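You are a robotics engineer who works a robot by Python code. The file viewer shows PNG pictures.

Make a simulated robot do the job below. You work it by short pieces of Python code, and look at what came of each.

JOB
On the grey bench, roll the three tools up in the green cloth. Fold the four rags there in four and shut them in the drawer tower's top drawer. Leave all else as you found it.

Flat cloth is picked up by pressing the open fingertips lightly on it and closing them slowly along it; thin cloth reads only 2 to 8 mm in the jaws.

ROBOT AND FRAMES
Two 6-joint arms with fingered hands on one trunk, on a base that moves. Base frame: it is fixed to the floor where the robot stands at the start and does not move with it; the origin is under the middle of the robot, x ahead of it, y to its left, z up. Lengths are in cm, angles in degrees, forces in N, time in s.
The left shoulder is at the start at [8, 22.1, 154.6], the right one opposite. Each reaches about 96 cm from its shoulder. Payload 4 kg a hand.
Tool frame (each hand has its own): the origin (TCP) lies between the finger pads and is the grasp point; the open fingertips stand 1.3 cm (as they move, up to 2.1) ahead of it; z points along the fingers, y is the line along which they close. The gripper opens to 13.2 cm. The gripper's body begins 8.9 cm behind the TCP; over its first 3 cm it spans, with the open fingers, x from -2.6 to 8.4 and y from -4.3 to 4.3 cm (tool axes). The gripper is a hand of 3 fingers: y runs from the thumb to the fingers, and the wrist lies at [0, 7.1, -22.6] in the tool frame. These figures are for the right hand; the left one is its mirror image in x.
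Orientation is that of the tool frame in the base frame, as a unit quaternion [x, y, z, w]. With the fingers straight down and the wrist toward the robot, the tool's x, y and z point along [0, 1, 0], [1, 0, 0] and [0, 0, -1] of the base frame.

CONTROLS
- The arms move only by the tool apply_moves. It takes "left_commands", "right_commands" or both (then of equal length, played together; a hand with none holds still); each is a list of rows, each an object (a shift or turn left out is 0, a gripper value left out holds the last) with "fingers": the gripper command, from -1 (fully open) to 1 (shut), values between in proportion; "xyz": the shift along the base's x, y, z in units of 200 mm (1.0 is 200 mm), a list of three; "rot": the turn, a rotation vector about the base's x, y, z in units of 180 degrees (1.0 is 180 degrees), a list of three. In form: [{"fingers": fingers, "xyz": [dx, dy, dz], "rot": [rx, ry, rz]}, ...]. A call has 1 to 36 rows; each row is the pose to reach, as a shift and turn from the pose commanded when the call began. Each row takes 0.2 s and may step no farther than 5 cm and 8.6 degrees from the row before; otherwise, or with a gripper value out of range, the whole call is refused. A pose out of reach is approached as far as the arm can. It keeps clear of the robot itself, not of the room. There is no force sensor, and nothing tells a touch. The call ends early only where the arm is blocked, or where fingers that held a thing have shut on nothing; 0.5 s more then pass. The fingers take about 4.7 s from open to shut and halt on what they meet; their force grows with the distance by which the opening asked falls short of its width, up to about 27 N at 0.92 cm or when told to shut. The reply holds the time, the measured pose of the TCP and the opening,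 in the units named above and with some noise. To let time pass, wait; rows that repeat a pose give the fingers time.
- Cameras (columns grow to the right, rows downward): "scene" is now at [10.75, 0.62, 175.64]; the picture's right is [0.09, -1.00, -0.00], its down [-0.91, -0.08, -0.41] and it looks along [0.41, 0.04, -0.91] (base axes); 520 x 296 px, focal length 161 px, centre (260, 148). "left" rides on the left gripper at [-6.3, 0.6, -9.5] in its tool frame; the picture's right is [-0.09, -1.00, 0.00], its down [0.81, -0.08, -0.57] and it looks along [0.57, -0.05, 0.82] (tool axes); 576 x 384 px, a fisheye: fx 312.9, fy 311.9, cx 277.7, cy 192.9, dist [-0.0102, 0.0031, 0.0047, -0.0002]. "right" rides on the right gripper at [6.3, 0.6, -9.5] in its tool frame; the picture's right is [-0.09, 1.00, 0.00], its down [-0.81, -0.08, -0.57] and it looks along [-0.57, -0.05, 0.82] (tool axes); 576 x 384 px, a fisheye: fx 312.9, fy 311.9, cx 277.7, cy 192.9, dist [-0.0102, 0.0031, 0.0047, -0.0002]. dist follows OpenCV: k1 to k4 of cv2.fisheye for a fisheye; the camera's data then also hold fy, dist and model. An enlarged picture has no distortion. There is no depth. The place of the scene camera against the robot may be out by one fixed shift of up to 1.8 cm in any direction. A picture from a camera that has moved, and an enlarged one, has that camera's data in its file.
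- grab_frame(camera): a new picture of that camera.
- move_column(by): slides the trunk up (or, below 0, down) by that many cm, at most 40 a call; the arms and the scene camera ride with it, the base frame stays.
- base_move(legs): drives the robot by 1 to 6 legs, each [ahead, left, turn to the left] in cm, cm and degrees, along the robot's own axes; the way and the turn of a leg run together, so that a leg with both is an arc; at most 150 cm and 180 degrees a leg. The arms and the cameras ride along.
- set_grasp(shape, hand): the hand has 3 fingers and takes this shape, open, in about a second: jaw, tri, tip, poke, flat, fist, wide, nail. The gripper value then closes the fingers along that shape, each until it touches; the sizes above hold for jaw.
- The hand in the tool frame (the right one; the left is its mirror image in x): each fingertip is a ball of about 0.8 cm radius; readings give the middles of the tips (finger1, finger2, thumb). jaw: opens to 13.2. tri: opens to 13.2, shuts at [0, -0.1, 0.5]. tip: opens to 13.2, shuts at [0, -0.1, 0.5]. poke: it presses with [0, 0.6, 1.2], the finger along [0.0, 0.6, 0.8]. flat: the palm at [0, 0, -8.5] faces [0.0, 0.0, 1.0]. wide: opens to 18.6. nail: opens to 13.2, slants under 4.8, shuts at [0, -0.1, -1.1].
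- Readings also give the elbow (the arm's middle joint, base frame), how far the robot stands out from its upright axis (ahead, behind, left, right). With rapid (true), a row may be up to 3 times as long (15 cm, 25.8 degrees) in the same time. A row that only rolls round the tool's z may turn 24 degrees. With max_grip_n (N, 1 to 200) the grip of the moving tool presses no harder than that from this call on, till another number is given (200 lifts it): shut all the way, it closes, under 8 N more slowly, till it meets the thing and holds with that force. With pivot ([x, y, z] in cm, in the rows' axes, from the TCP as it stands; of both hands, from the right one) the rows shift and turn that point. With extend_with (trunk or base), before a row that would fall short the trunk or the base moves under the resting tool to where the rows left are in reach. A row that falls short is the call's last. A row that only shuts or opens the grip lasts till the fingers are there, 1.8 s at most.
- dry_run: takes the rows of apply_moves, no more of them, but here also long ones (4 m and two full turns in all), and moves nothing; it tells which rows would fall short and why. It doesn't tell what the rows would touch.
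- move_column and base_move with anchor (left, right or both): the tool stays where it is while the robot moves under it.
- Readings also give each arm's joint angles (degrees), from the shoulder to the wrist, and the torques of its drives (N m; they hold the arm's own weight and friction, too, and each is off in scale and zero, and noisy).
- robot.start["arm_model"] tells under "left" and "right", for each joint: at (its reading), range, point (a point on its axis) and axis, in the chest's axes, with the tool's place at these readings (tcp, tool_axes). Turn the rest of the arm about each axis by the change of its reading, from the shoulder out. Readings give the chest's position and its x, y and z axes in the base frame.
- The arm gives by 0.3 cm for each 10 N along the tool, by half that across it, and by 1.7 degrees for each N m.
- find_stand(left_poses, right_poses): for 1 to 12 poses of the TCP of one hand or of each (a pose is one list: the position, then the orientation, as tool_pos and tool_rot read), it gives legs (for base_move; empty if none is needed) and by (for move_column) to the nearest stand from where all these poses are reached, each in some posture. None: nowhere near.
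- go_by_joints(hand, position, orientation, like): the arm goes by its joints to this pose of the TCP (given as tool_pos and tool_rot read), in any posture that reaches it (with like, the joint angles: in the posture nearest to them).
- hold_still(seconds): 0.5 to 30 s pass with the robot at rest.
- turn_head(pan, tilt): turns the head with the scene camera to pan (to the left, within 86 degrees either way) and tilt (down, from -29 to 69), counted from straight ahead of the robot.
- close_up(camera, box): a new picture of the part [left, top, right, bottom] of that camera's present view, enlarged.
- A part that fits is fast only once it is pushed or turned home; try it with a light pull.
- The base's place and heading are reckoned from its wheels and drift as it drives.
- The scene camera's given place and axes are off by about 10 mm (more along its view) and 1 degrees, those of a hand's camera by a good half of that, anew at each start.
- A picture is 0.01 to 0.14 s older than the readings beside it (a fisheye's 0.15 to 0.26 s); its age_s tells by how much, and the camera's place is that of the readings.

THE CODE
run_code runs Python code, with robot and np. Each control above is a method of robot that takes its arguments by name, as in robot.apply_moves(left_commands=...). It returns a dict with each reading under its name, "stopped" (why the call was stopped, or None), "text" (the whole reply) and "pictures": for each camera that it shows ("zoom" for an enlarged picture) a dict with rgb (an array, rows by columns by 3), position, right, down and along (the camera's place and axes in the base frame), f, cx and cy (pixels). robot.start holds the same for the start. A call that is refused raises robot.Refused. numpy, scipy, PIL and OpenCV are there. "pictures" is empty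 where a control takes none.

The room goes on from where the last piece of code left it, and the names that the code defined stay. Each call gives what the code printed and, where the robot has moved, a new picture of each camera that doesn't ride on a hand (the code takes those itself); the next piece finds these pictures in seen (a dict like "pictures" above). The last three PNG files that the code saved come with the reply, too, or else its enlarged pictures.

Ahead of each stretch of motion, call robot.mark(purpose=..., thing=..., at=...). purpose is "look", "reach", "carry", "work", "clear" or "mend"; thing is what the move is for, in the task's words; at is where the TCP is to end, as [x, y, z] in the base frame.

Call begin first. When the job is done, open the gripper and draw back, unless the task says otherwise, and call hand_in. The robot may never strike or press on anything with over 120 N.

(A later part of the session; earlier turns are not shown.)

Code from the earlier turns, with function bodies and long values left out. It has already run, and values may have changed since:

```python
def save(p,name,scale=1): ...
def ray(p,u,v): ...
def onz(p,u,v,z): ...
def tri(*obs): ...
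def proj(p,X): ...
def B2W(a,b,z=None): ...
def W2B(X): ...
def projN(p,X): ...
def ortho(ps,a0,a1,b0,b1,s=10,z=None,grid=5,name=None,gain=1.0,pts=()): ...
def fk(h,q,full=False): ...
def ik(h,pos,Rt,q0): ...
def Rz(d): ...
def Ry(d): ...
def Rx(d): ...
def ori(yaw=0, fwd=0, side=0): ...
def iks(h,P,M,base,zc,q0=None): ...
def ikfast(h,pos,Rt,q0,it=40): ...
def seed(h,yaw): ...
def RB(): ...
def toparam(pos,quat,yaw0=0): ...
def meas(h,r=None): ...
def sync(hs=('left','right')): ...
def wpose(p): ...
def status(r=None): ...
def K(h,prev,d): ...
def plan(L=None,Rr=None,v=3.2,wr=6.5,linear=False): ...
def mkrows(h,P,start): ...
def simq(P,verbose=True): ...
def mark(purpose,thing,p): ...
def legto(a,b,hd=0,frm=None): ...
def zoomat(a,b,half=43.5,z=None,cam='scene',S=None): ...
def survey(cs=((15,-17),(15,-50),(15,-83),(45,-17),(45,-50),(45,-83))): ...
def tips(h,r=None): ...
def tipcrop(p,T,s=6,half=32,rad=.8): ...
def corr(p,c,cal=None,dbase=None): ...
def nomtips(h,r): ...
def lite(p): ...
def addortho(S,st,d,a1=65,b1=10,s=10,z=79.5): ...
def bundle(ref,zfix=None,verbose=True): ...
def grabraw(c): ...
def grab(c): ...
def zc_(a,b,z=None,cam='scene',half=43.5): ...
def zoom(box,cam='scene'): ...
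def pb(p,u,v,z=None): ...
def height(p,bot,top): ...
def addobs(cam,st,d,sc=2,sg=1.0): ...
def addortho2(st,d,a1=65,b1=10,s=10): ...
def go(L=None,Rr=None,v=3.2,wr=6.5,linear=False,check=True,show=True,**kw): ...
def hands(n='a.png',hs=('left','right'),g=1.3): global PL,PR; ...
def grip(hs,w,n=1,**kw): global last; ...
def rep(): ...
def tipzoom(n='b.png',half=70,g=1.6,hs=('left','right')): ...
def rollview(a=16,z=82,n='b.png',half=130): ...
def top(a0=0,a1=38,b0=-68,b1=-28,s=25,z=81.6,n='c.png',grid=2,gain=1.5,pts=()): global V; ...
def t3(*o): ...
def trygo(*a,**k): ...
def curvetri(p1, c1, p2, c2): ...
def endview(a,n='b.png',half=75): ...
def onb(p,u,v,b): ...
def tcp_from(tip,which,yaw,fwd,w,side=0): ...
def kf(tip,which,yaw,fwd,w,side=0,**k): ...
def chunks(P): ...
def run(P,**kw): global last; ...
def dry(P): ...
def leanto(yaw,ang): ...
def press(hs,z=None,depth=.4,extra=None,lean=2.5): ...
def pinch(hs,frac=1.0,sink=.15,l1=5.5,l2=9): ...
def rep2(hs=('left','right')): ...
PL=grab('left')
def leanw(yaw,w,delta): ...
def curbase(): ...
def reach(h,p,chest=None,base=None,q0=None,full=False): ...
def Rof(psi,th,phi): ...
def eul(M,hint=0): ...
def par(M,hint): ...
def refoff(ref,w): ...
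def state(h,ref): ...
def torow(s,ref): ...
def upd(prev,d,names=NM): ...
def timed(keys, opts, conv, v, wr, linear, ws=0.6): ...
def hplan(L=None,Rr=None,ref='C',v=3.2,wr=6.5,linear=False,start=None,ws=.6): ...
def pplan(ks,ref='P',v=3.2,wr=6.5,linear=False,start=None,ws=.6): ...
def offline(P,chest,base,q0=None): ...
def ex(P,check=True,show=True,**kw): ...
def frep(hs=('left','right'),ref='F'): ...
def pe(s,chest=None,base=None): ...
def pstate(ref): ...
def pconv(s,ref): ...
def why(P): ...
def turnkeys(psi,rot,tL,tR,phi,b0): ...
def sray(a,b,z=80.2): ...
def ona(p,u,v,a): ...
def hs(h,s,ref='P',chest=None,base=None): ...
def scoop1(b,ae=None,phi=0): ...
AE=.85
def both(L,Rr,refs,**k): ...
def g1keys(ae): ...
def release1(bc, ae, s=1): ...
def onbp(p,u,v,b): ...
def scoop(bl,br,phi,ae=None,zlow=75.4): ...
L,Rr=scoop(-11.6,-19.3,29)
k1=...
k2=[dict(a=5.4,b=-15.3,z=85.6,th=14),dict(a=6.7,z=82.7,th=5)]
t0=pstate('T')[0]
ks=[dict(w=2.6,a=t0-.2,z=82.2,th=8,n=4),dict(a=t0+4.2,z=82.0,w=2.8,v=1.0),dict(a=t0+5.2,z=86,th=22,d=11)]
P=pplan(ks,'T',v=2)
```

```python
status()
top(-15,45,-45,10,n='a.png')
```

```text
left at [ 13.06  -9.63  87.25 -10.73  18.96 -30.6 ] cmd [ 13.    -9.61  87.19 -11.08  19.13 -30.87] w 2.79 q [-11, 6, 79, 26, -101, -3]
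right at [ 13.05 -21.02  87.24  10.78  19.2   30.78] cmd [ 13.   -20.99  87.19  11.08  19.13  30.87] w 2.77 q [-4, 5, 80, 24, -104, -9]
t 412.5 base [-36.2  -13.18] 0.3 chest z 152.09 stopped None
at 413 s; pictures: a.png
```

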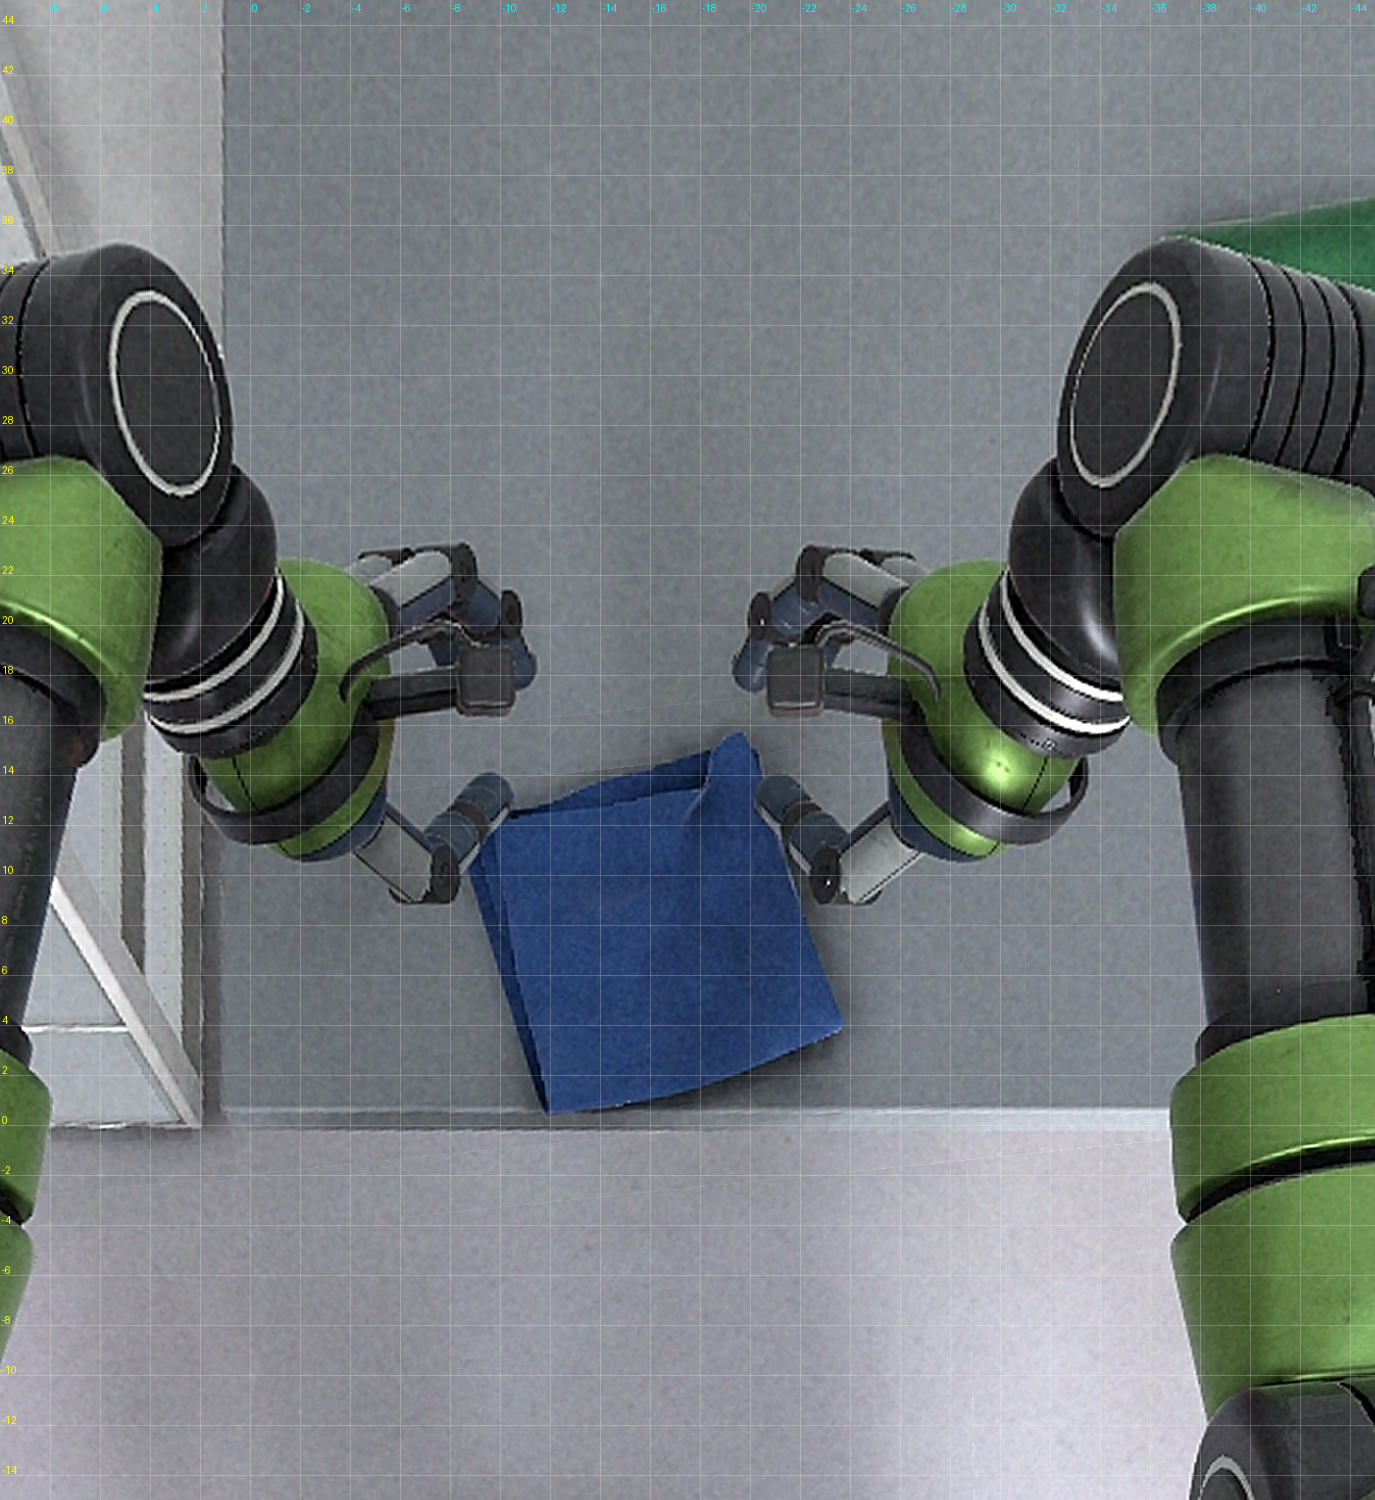

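```python
hands('b.png')
print(state('left','F'),state('right','F'))
```

```text
[ 15.2   -9.85  87.6    0.    22.   -29.     2.8 ] [ 15.2  -20.75  87.6    0.    22.    29.     2.8 ]
at 413 s; pictures: b.png
```

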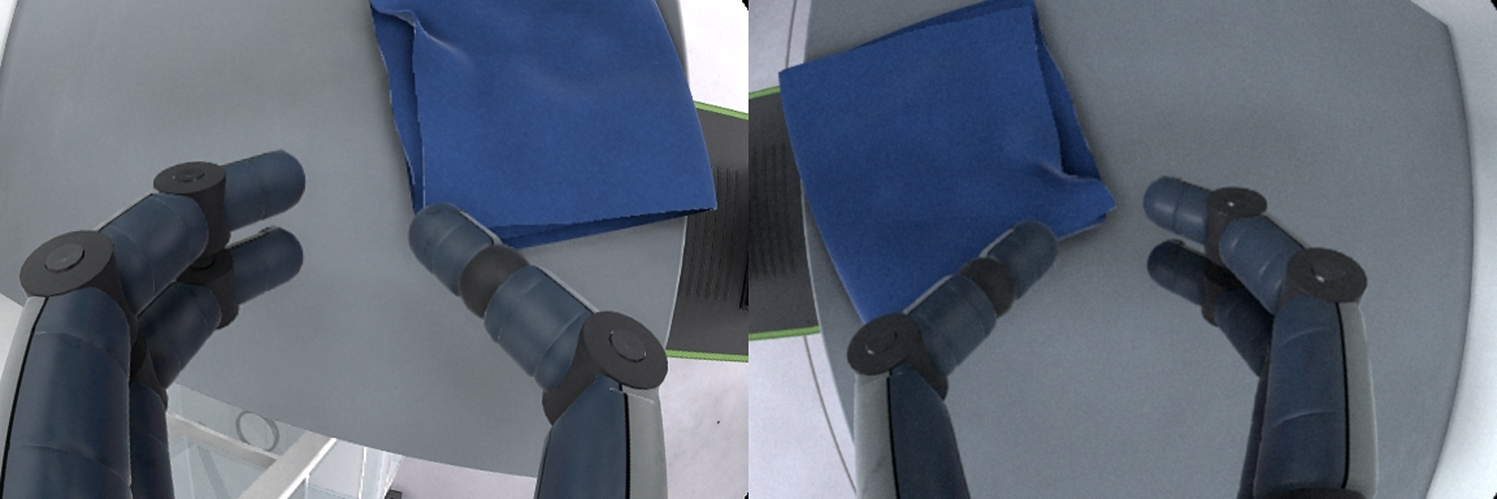

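```python
L=[dict(a=9,b=-12.5,z=91,psi=8,th=31,phi=-13,w=6),dict(a=5.0,b=-16.2,z=87.5,psi=15,th=45,phi=0,w=9.5),dict(a=5.0,b=-16.7,z=83,w=10,v=2.2),dict(z=81.05,v=.8)]
Rr=[dict(a=11,b=-31,z=94,th=30,phi=16,w=3.5),dict(a=5,b=-42,z=101,th=42,phi=3,w=4),dict(a=4,b=-44,z=103,th=45,phi=0),dict(a=4)]
P=hplan(L,Rr,'F');print(why(P));simq(P)
for r in P['left']:
    M=ori(*r[3:6]);print((r[:3]+M@refoff('T',r[6])).round(1),end=' ')
```

```text
right hand would fall short: row 12, 13, 14, 15, 16, 17, 18 (row 12: the arm would meet the robot's body; short by 0.7 cm and 1.0 degrees; no clear po
left rows 18 ik err 0.02 min [ -58.   -8.   66.   -5. -101.    2.] max [-13.   3. 100.  24. -66.  75.] end [-58.   2.  66.  -5. -66.  75.]
right rows 18 ik err 0.00 min [  -3.  -26.   85.    2. -109.  -24.] max [  25.    3.  131.   22. -101.   -8.] end [  25.  -26.  131.    2. -101.  -24.]
[  9.4 -10.3  86.8] [  7.8 -10.8  87.3] [  6.3 -11.4  87.6] [  4.9 -12.   87.7] [  3.6 -12.7  87.5] [  2.4 -13.4  87.1] [  1.2 -14.2  86.4] [  0.1 -15.2  85.2] [ -1.  -16.2  83.8] [ -1.8 -17.1  82.3] [ -2.4 -17.8  80.9] [ -2.7 -18.3  79.7] [ -2.9 -18.6  78.1] [ -3.  -18.8  76.2] [ -3.1 -18.9  74.8] [ -3.1 -18.9  73.9] [ -3.1 -18.9  73.3] [ -3.1 -18.9  72.8]
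at 413 s; pictures: scene
```

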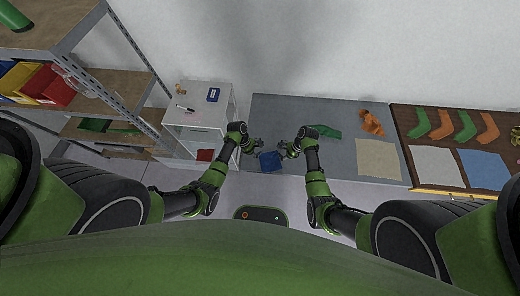

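```python
Rr=[dict(a=14,b=-30,z=93,th=28,phi=18,w=3.5),dict(a=13,b=-40,z=98,th=34,phi=4,w=4),dict(a=13,b=-42,z=99,th=35,phi=0),dict(a=13)]
P=hplan(L,Rr,'F');print(why(P))
mark('reach','blue rag',[5,-16.7,81])
ex(P,show=False);frep(('left',));hands('b.png',('left',));top(-10,25,-35,5,n='a.png')
```

```text
OK
  left d [-0.07 -0.07  0.15  0.35  0.19 -0.01] w 10.05 F [  4.96 -16.76  81.17] dz12 0.13 T [ -3.1  -18.95  72.91] tool [[5.83, 0.5], [5.77, 0.61], [-5.95, 0.46]]
at 417 s; pictures: scene, b.png, a.png
```

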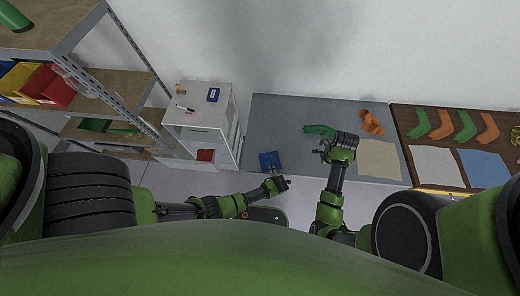

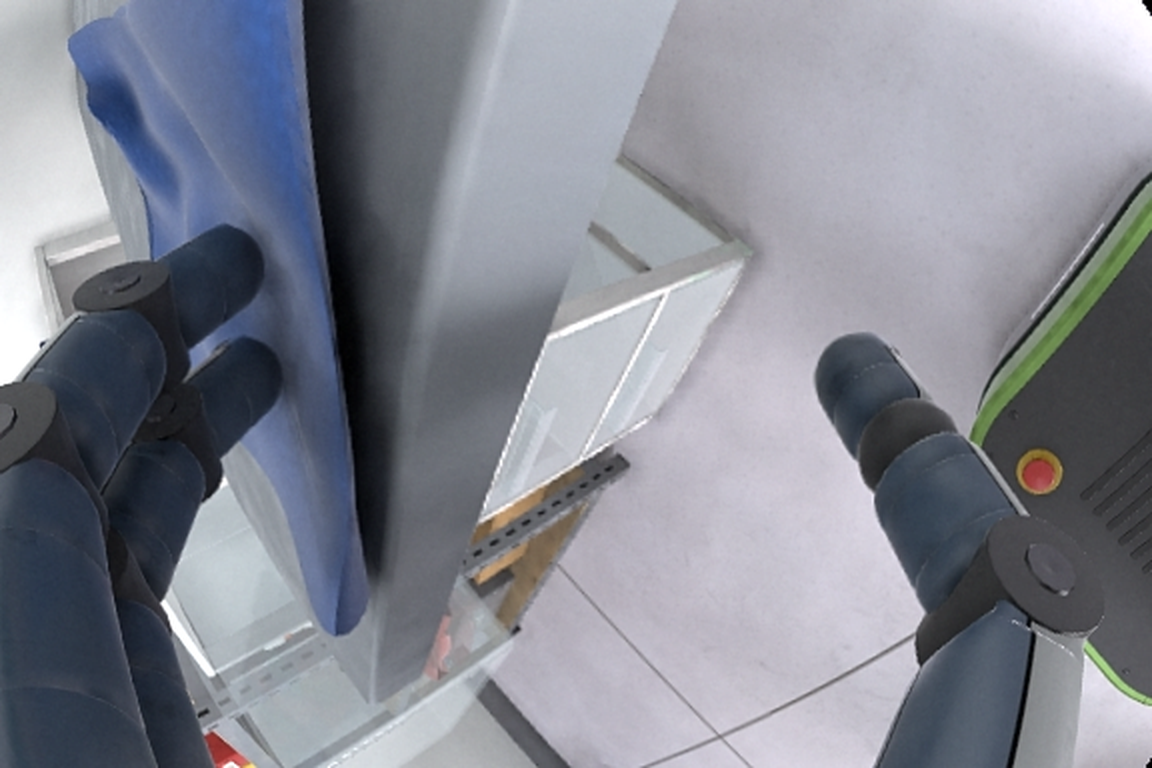

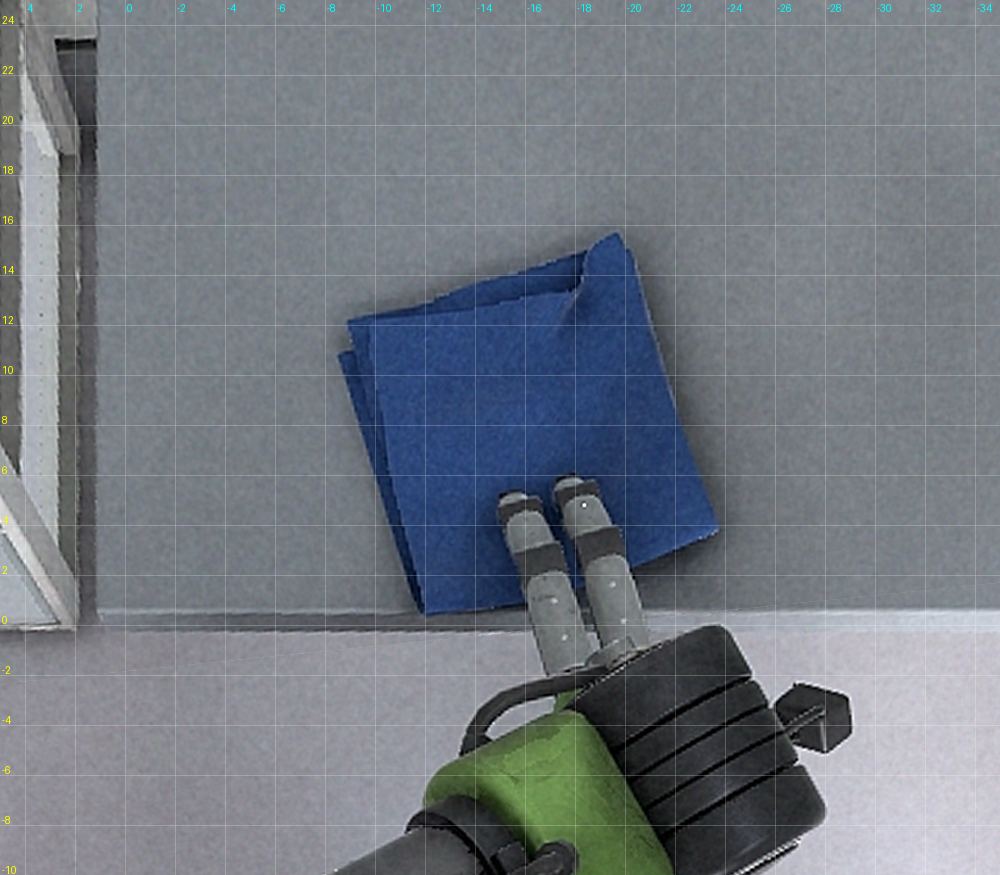

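```python
L=[dict(a=3.4,b=-16.7,z=81.0,psi=8,th=52,w=7.8,v=1.0),dict(a=AE+.8,z=81.0,psi=0,th=60,w=5.5,v=1.0)]
P=hplan(L,None,'F');print(why(P))
mark('work','blue rag',[AE+.8,-16.7,81])
ex(P,show=False);frep(('left',));hands('b.png',('left',));top(-10,25,-35,5,n='a.png')
```

```text
OK
  left d [-0.05 -0.02  0.1   0.26 -0.21 -0.12] w 5.54 F [  1.61 -16.69  81.19] dz12 0.00 T [ -2.15 -16.8   74.92] tool [[3.64, 0.48], [3.62, 0.42], [-3.68, 0.35]]
at 420 s; pictures: scene, b.png, a.png
```

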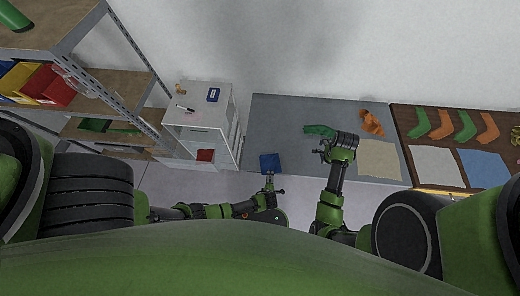

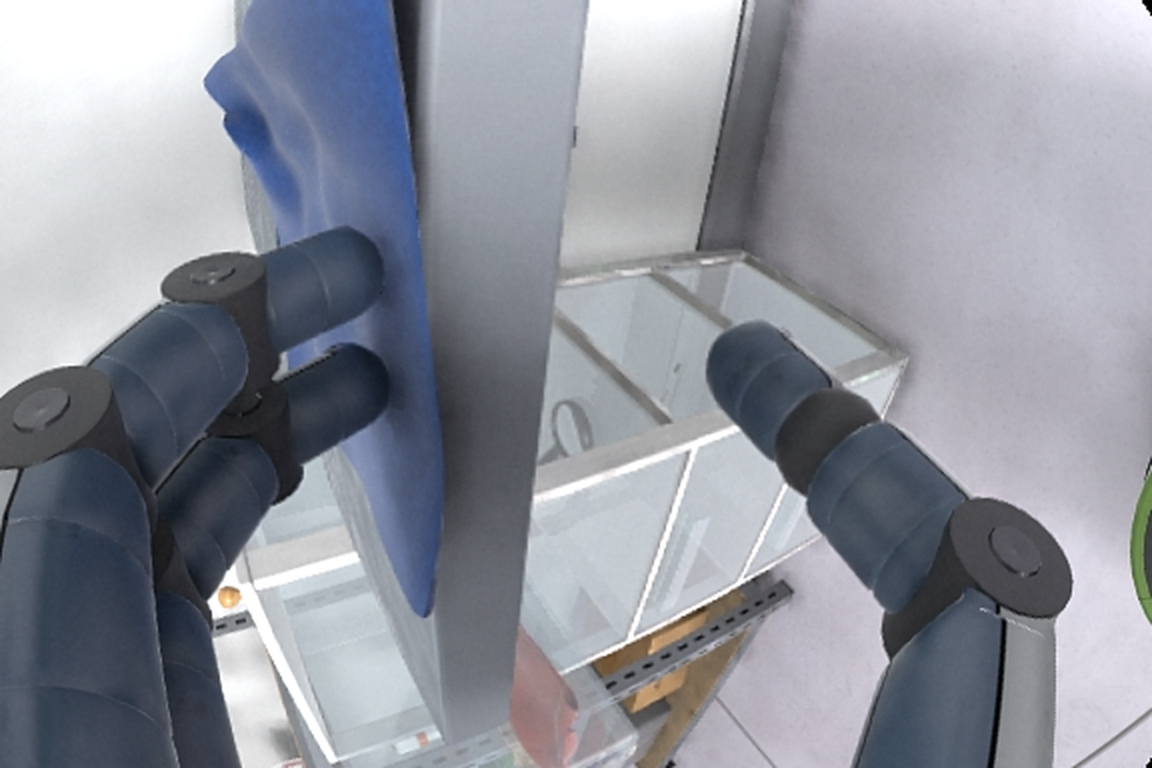

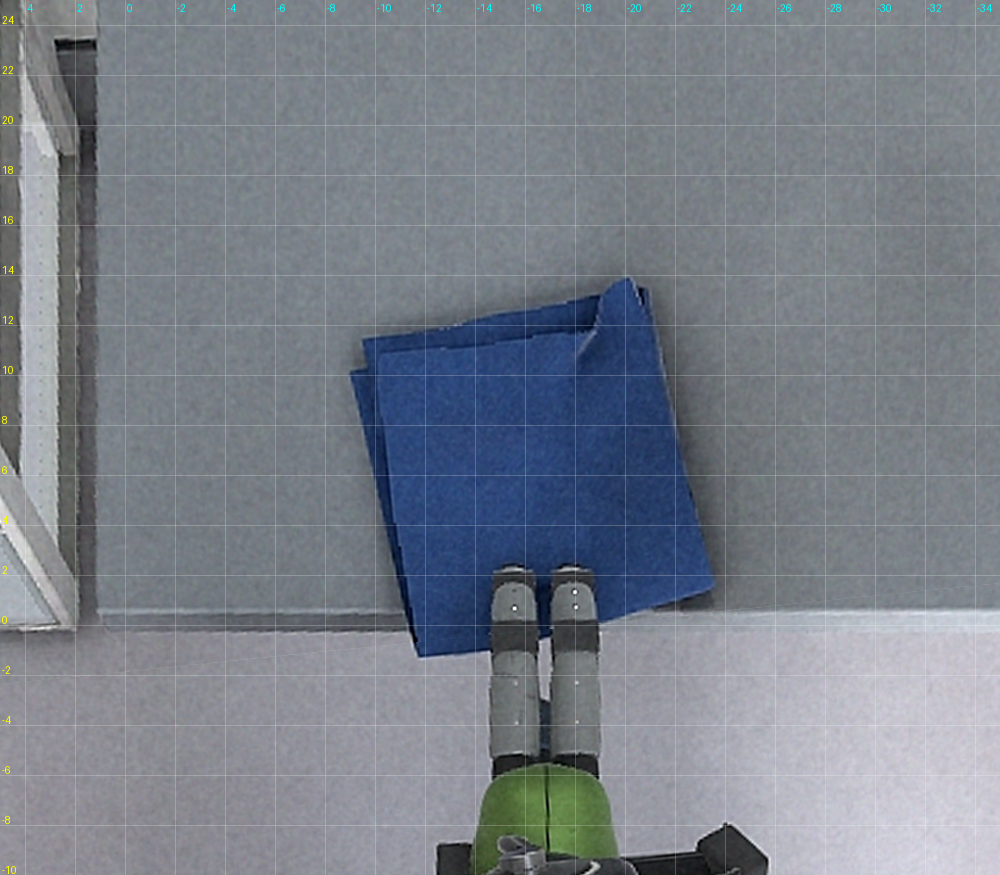

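```python
L=[dict(a=2.3,b=-17,z=82.5),dict(a=4.0,b=-17.6,z=82.3,psi=3),dict(a=4.1,z=80.85,v=.9),dict(a=AE+.8,z=80.8,psi=0,v=.8)]
P=hplan(L,None,'F');print(why(P))
mark('work','blue rag',[AE+.8,-17.6,81])
ex(P,show=False);frep(('left',));hands('b.png',('left',));top(-10,25,-35,5,n='a.png')
```

```text
OK
  left d [0.01 0.02 0.15 0.74 0.23 0.47] w 5.63 F [  1.71 -17.56  81.1 ] dz12 -0.10 T [ -2.07 -17.66  74.76] tool [[3.64, 0.48], [3.77, 0.5], [-3.68, 0.35]]
at 422 s; pictures: scene, b.png, a.png
```

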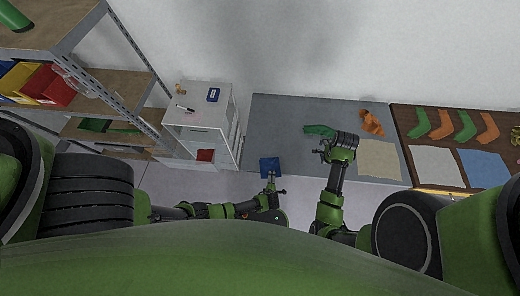

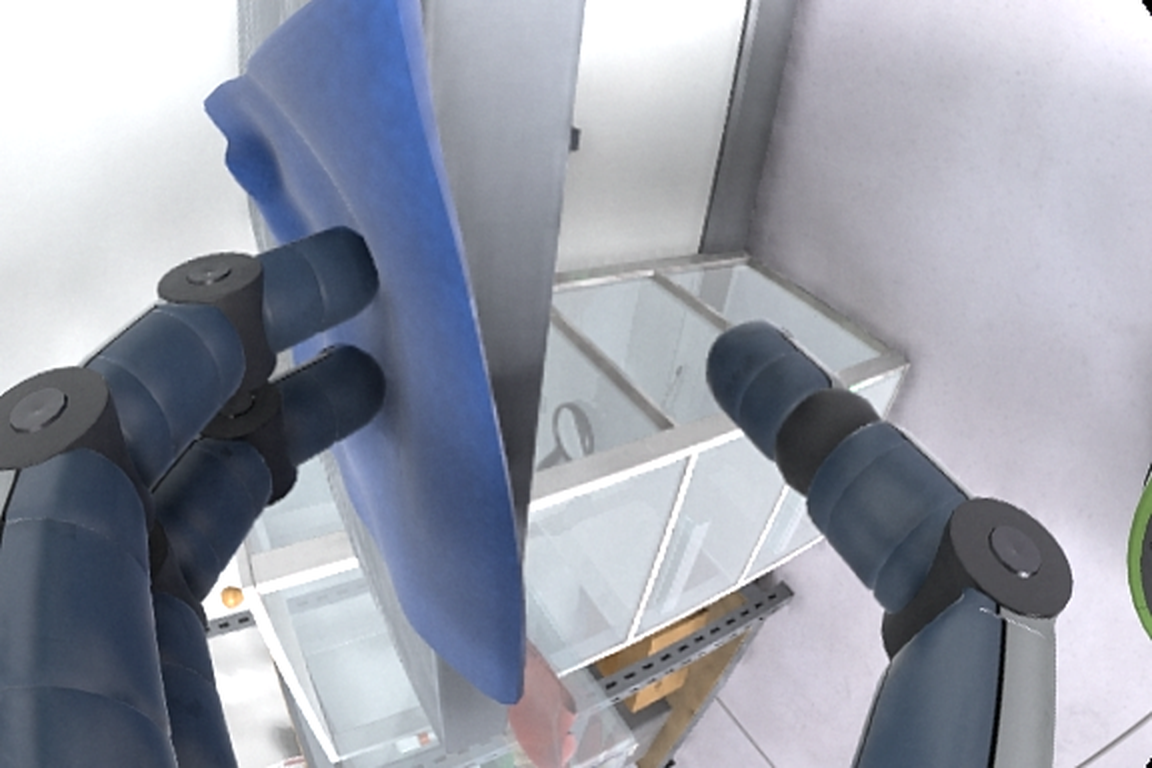

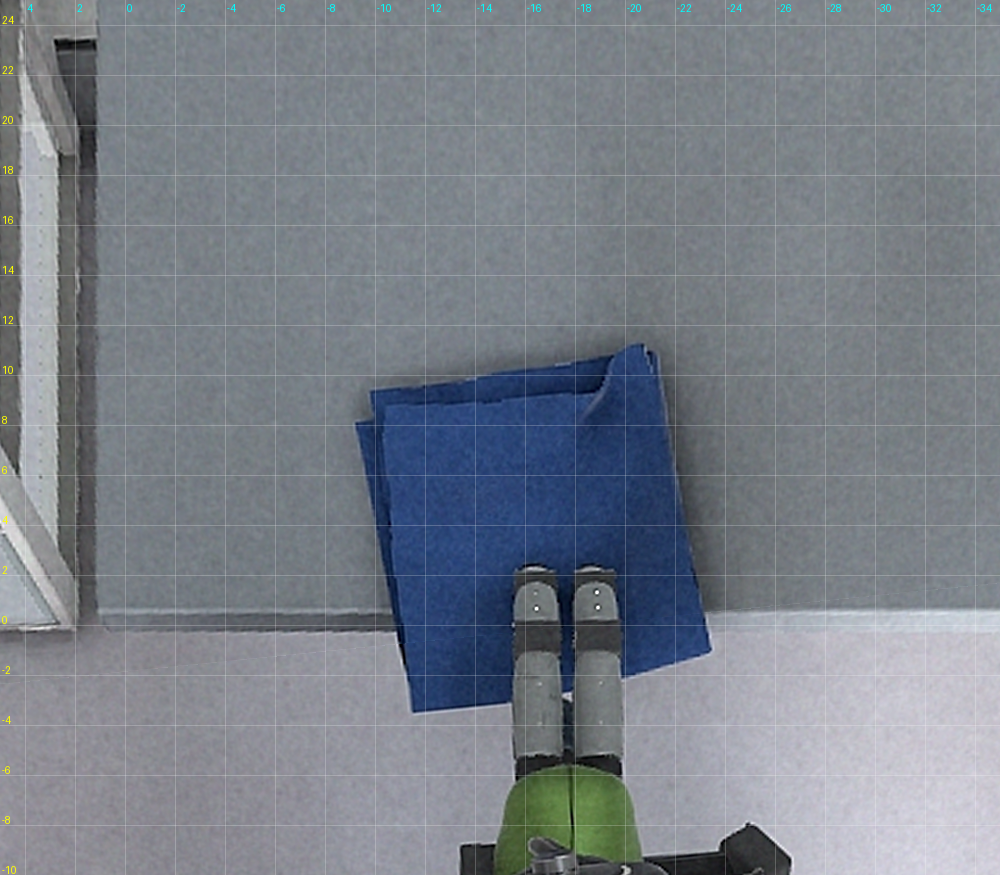

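```python
L=[dict(a=AE-2.4,b=-17.4,z=76.2,psi=5,w=5,th=61,v=1.5),dict(a=AE-1.5,b=-17.1,z=77.6,w=4.4,psi=10,v=1.4),dict(a=AE-1.3,z=79.4,w=2.8,v=1.2),dict(z=80.0,w=1.7),dict(w=0,n=5)]
P=hplan(L,None,'T');print(why(P))
mark('reach','blue rag',[0.2,-17,81])
ex(P,show=False);frep(('left',));hands('b.png',('left',));top(-10,25,-35,5,n='a.png')
```

```text
OK
  left d [ 0.    0.04  0.12  0.47 -0.25  0.41] w 0.0 F [  0.61 -16.84  81.4 ] dz12 -0.08 T [ -0.35 -17.13  79.81] tool [[0.72, 0.75], [0.78, 0.69], [-1.13, 0.63]]
at 425 s; pictures: scene, b.png, a.png
```

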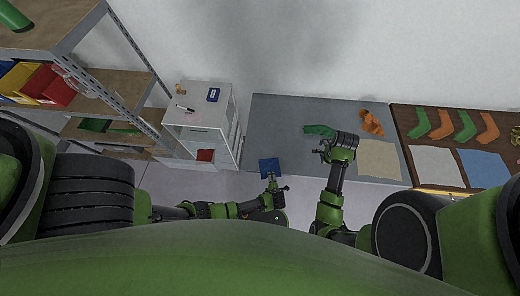

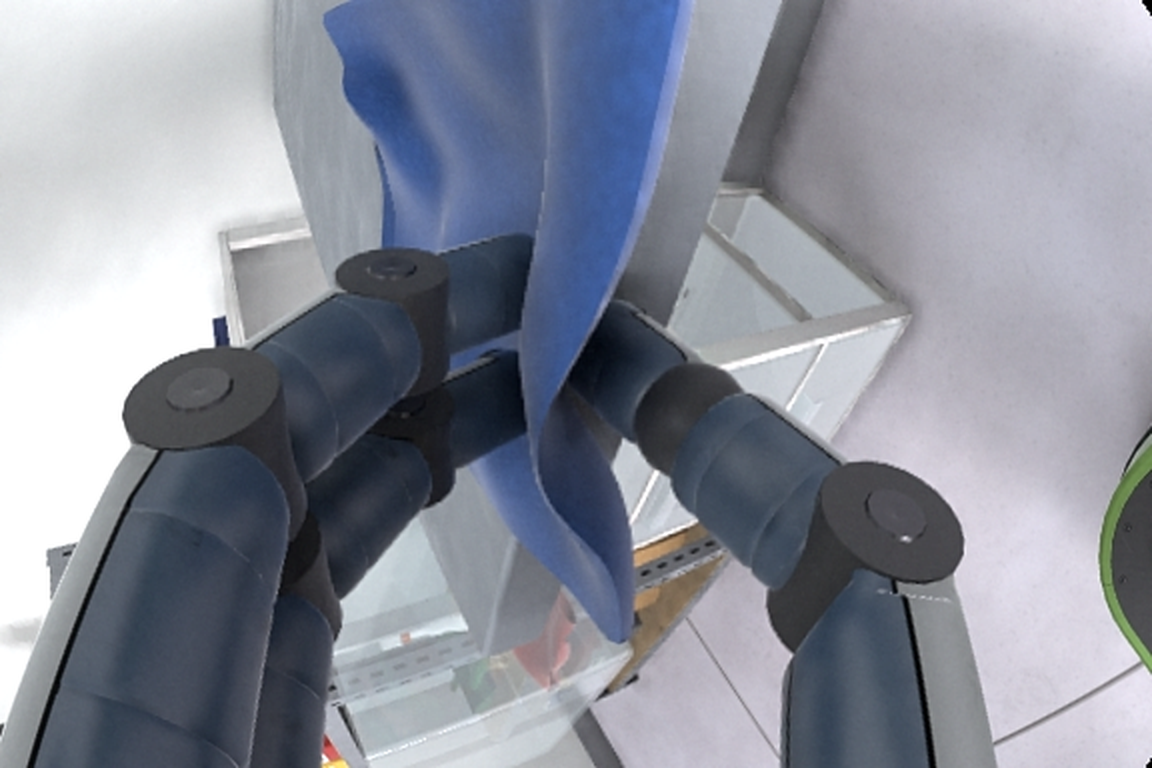

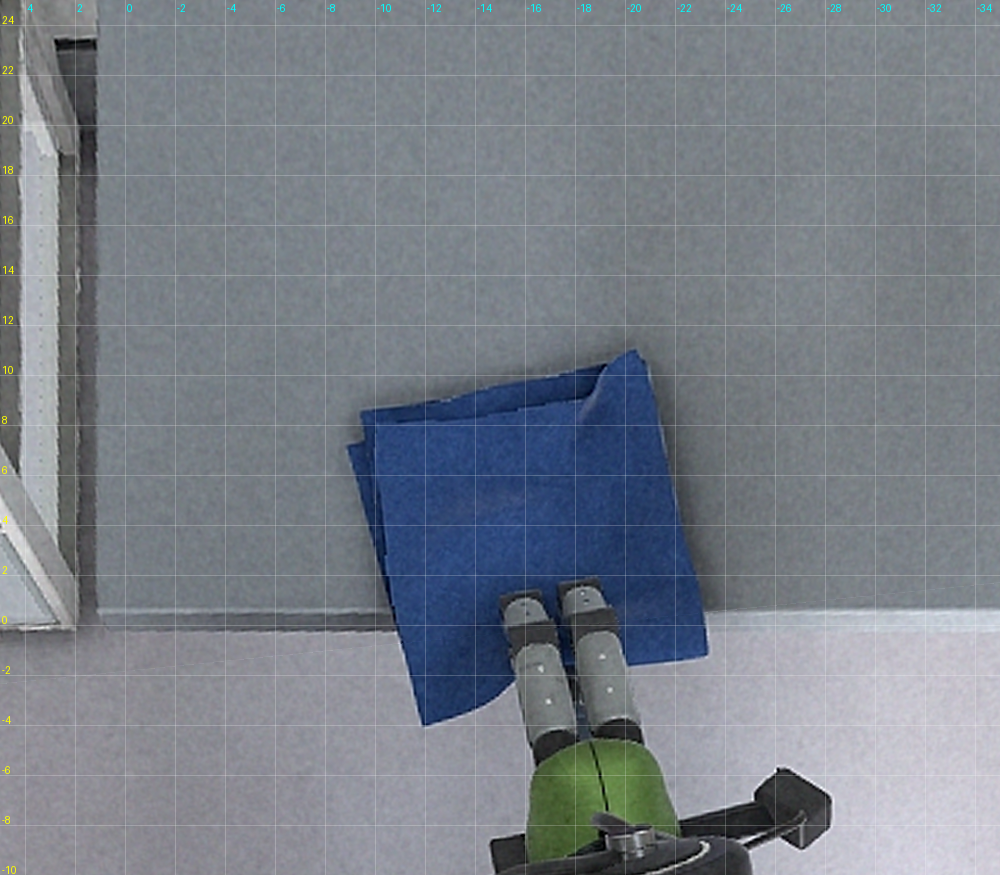

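```python
mark('carry','blue rag',[6,-15,93])
grip(['left'],0,n=2)
L=[dict(a=0.6,z=84,th=56,v=1.5),dict(a=4.5,b=-15.5,z=91.5,psi=22,th=44,v=2.2)]
P=hplan(L,None,'P');print(why(P))
ex(P,show=False);frep(('left',));hands('b.png',('left','right'))
Q=hplan([dict(a=9,b=-8,z=98,psi=60,th=36),dict(a=9.5,b=-3,z=101,psi=90,th=30)],None,'P');print(why(Q));simq(Q)
```

```text
[('left', 0.0, [[-1.22, 0.71, 0.57], [1.27, 0.78, 0.69], [0.05, -0.92, 0.52]])] None
OK
  left d [-0.05 -0.    0.1   0.23 -0.15  0.03] w 0.0 F [  4.92 -15.28  91.86] dz12 -0.05 T [  4.01 -15.69  91.15] tool [[0.53, 0.63], [0.59, 0.61], [-0.65, 0.44]]
OK
left rows 11 ik err 0.00 min [ -48.   -1.   97.   -3. -107.   76.] max [-24.   8. 104.  10. -96. 117.] end [ -24.    8.  104.   10. -107.  117.]
at 429 s; pictures: scene, b.png
```

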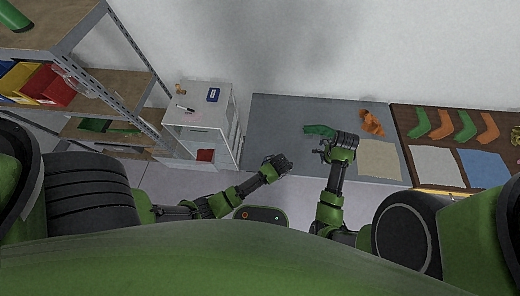

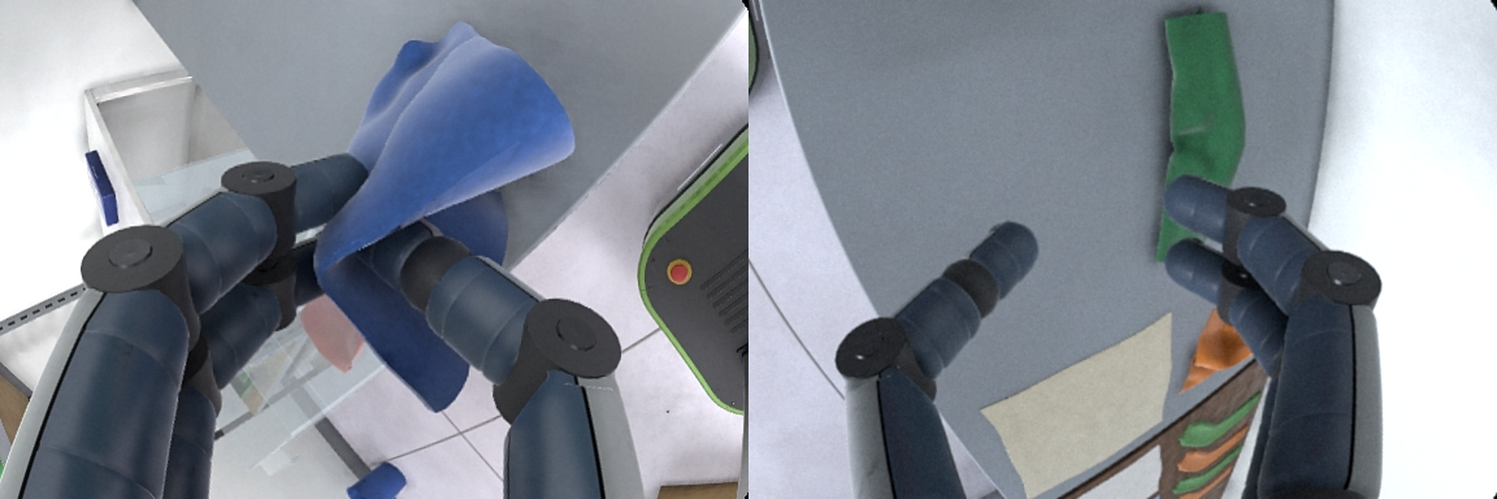

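```python
Q=hplan([dict(a=8.5,b=-9,z=99,psi=58,th=36),dict(a=9.4,b=-3,z=103.5,psi=90,th=27,phi=-6)],None,'P');print(why(Q))
mark('carry','blue rag',[11.5,44.7,103.5])
ex(Q,show=False);frep(('left',));hands('b.png',('left',))
print(legto(-34.1,34.5))
```

```text
OK
  left d [0.02 0.   0.09 0.26 0.16 0.34] w 0.0 F [  9.39  -2.45 103.65] dz12 0.27 T [  9.37  -3.57 103.38] tool [[0.53, 0.63], [0.5, 0.66], [-0.61, 0.37]]
[2.2249195612266255, 47.675576563494054, -0.29999999999999716]
at 432 s; pictures: scene, b.png
```

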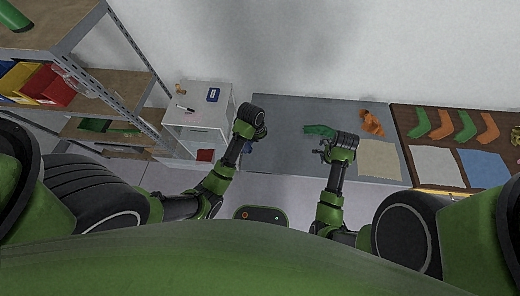

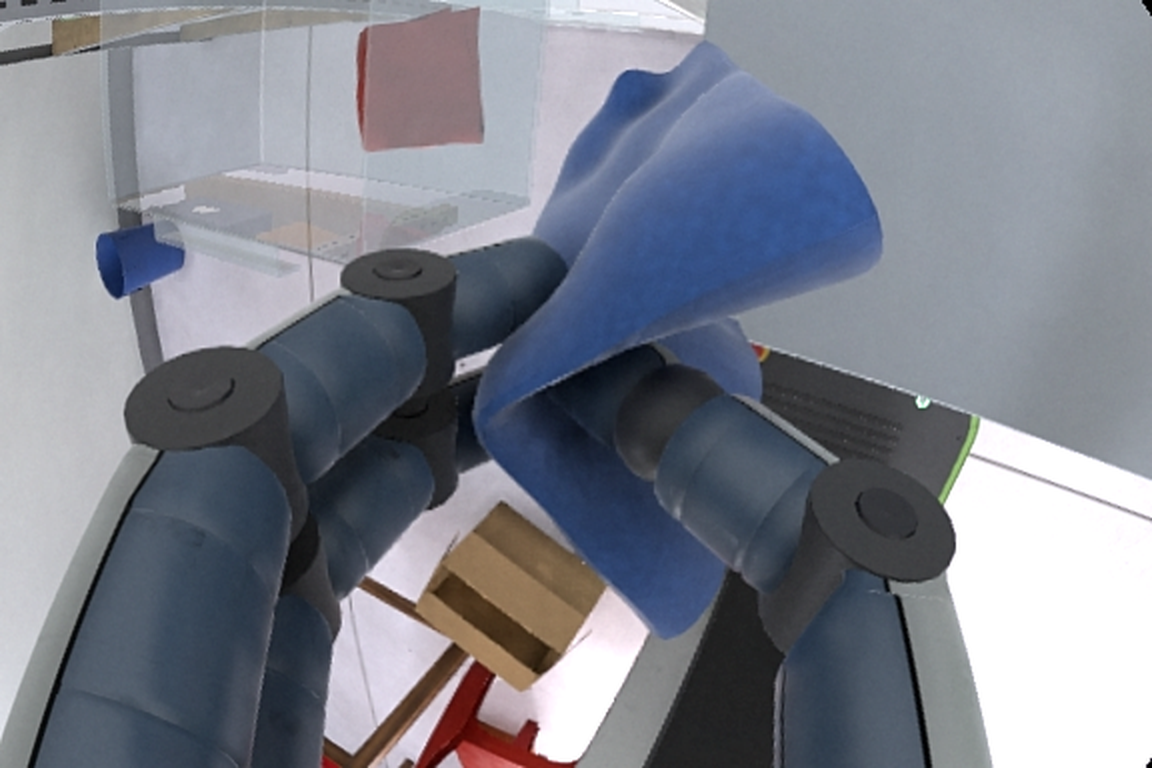

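```python
last=robot.base_move(legs=[legto(-34.1,34.5)]);sync();print(last['stopped'])
last=robot.move_column(by=-7);sync();status();frep(('left',))
top(-8,34,10,58,z=86.5,n='a.png');top(-8,34,10,58,z=67,n='c.png');hands('b.png',('left',))
```

```text
None
left at [11.6  43.19 97.03 89.89  6.3  26.93] cmd [11.6  43.19 97.03 89.89  6.3  26.93] w 0.0 q [-24, 4, 113, 10, -107, 115]
right at [12.44  4.36 90.92 -0.51 34.93 -0.41] cmd [12.44  4.36 90.92 -0.51 34.93 -0.41] w 3.89 q [12, -8, 115, -1, -112, -12]
t 436.8 base [-34.37  33.5 ] -0.3 chest z 145.06 stopped None
  left d [0. 0. 0. 0. 0. 0.] w 0.0 F [11.63 43.95 96.69] dz12 0.27 T [11.6  42.82 96.42] tool [[0.53, 0.63], [0.5, 0.66], [-0.61, 0.37]]
at 437 s; pictures: scene, a.png, c.png, b.png
```

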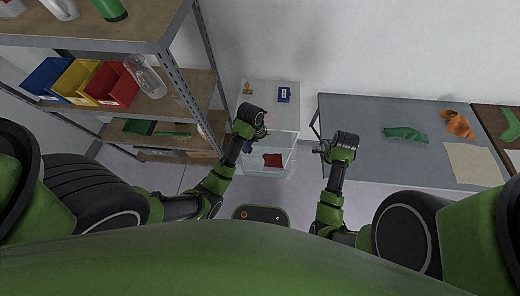

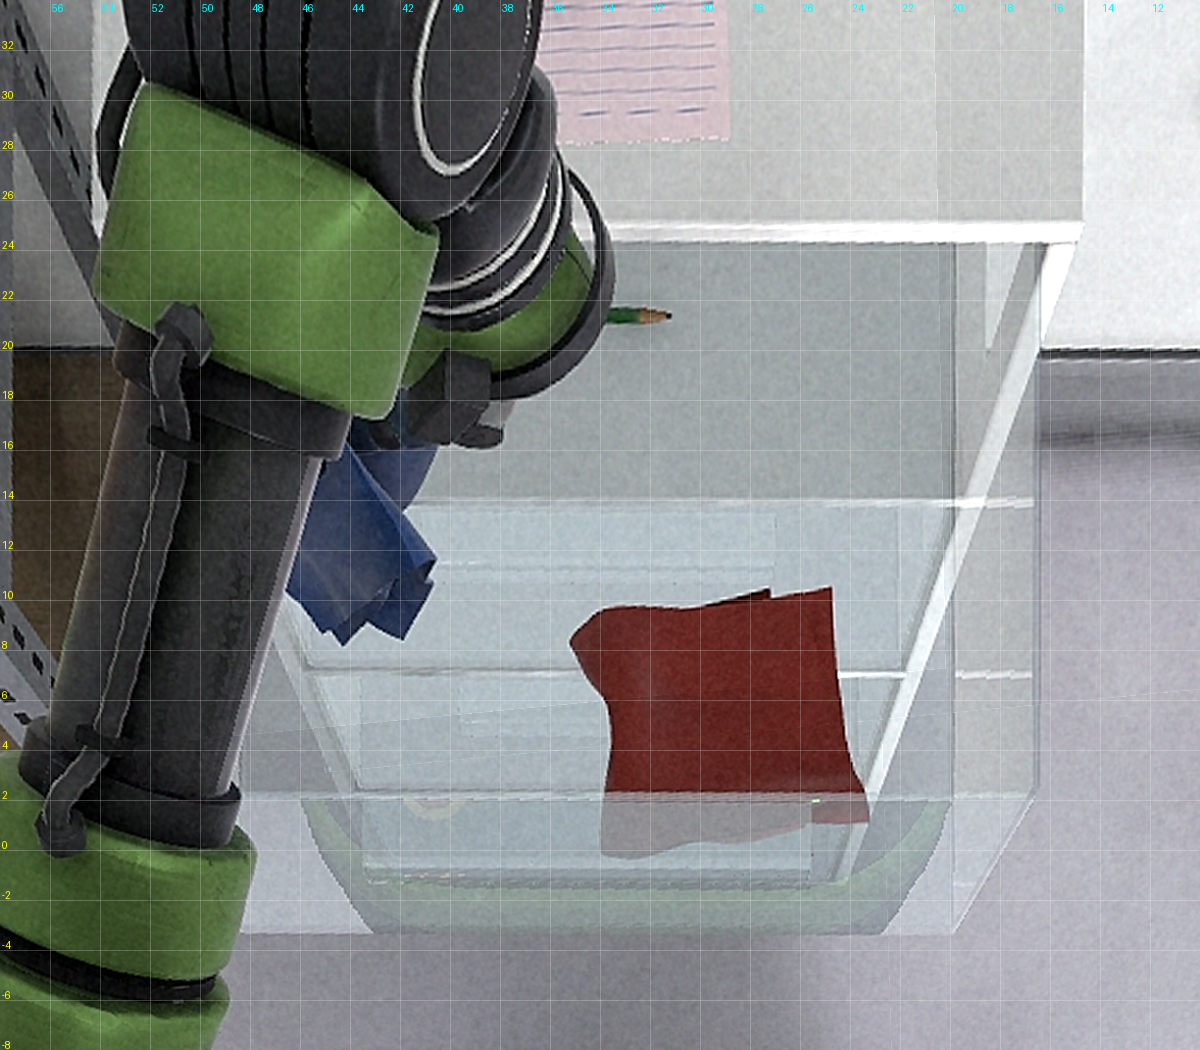

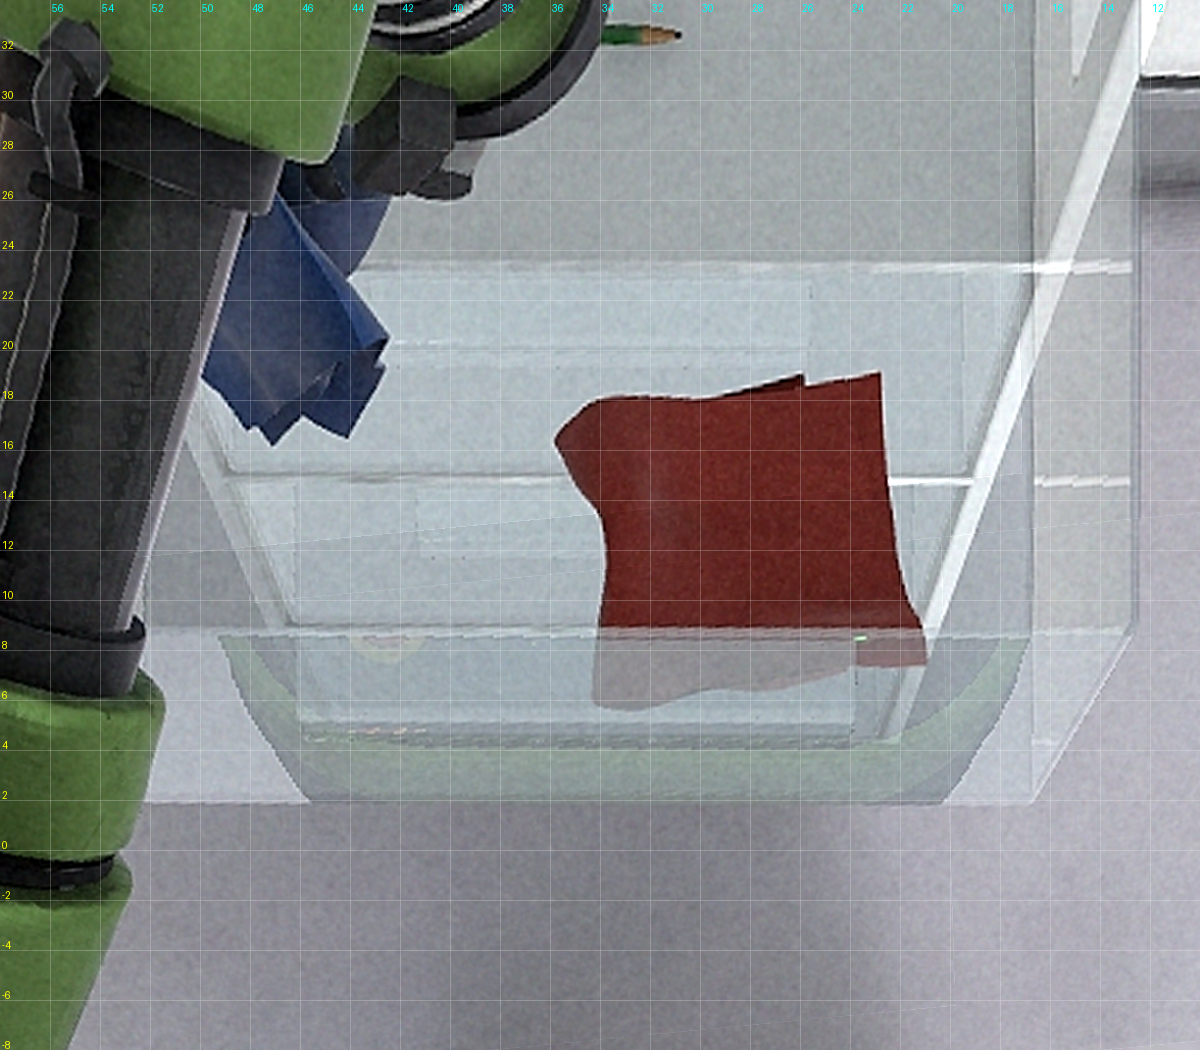

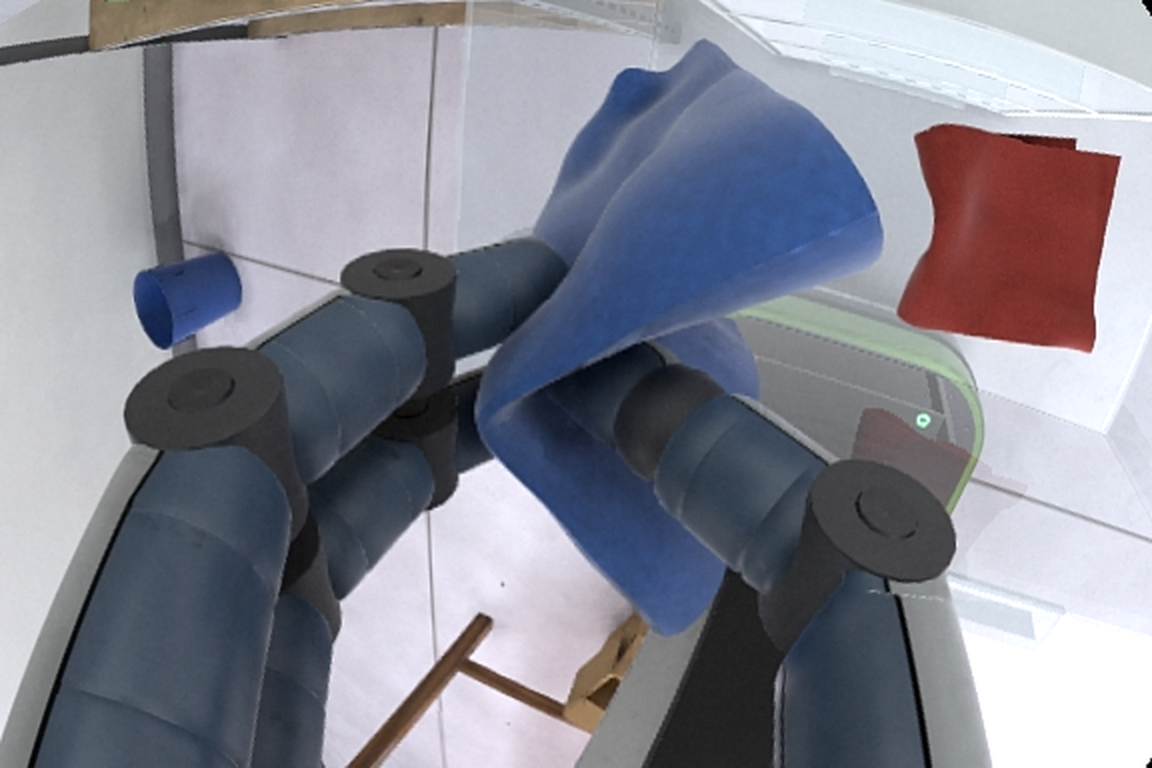

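```python
Z=zc_(11,44,90,half=16);save(np.clip(Z['rgb']*1.7,0,255),'a.png',1.5);print(Z['rgb'].shape)
save(np.clip(PL['rgb']*1.3,0,255),'b.png',2)
PR=grab('right');save(np.clip(PR['rgb']*1.3,0,255),'c.png',2)
```

```text
(296, 520, 3)
at 437 s; pictures: a.png, b.png, c.png
```

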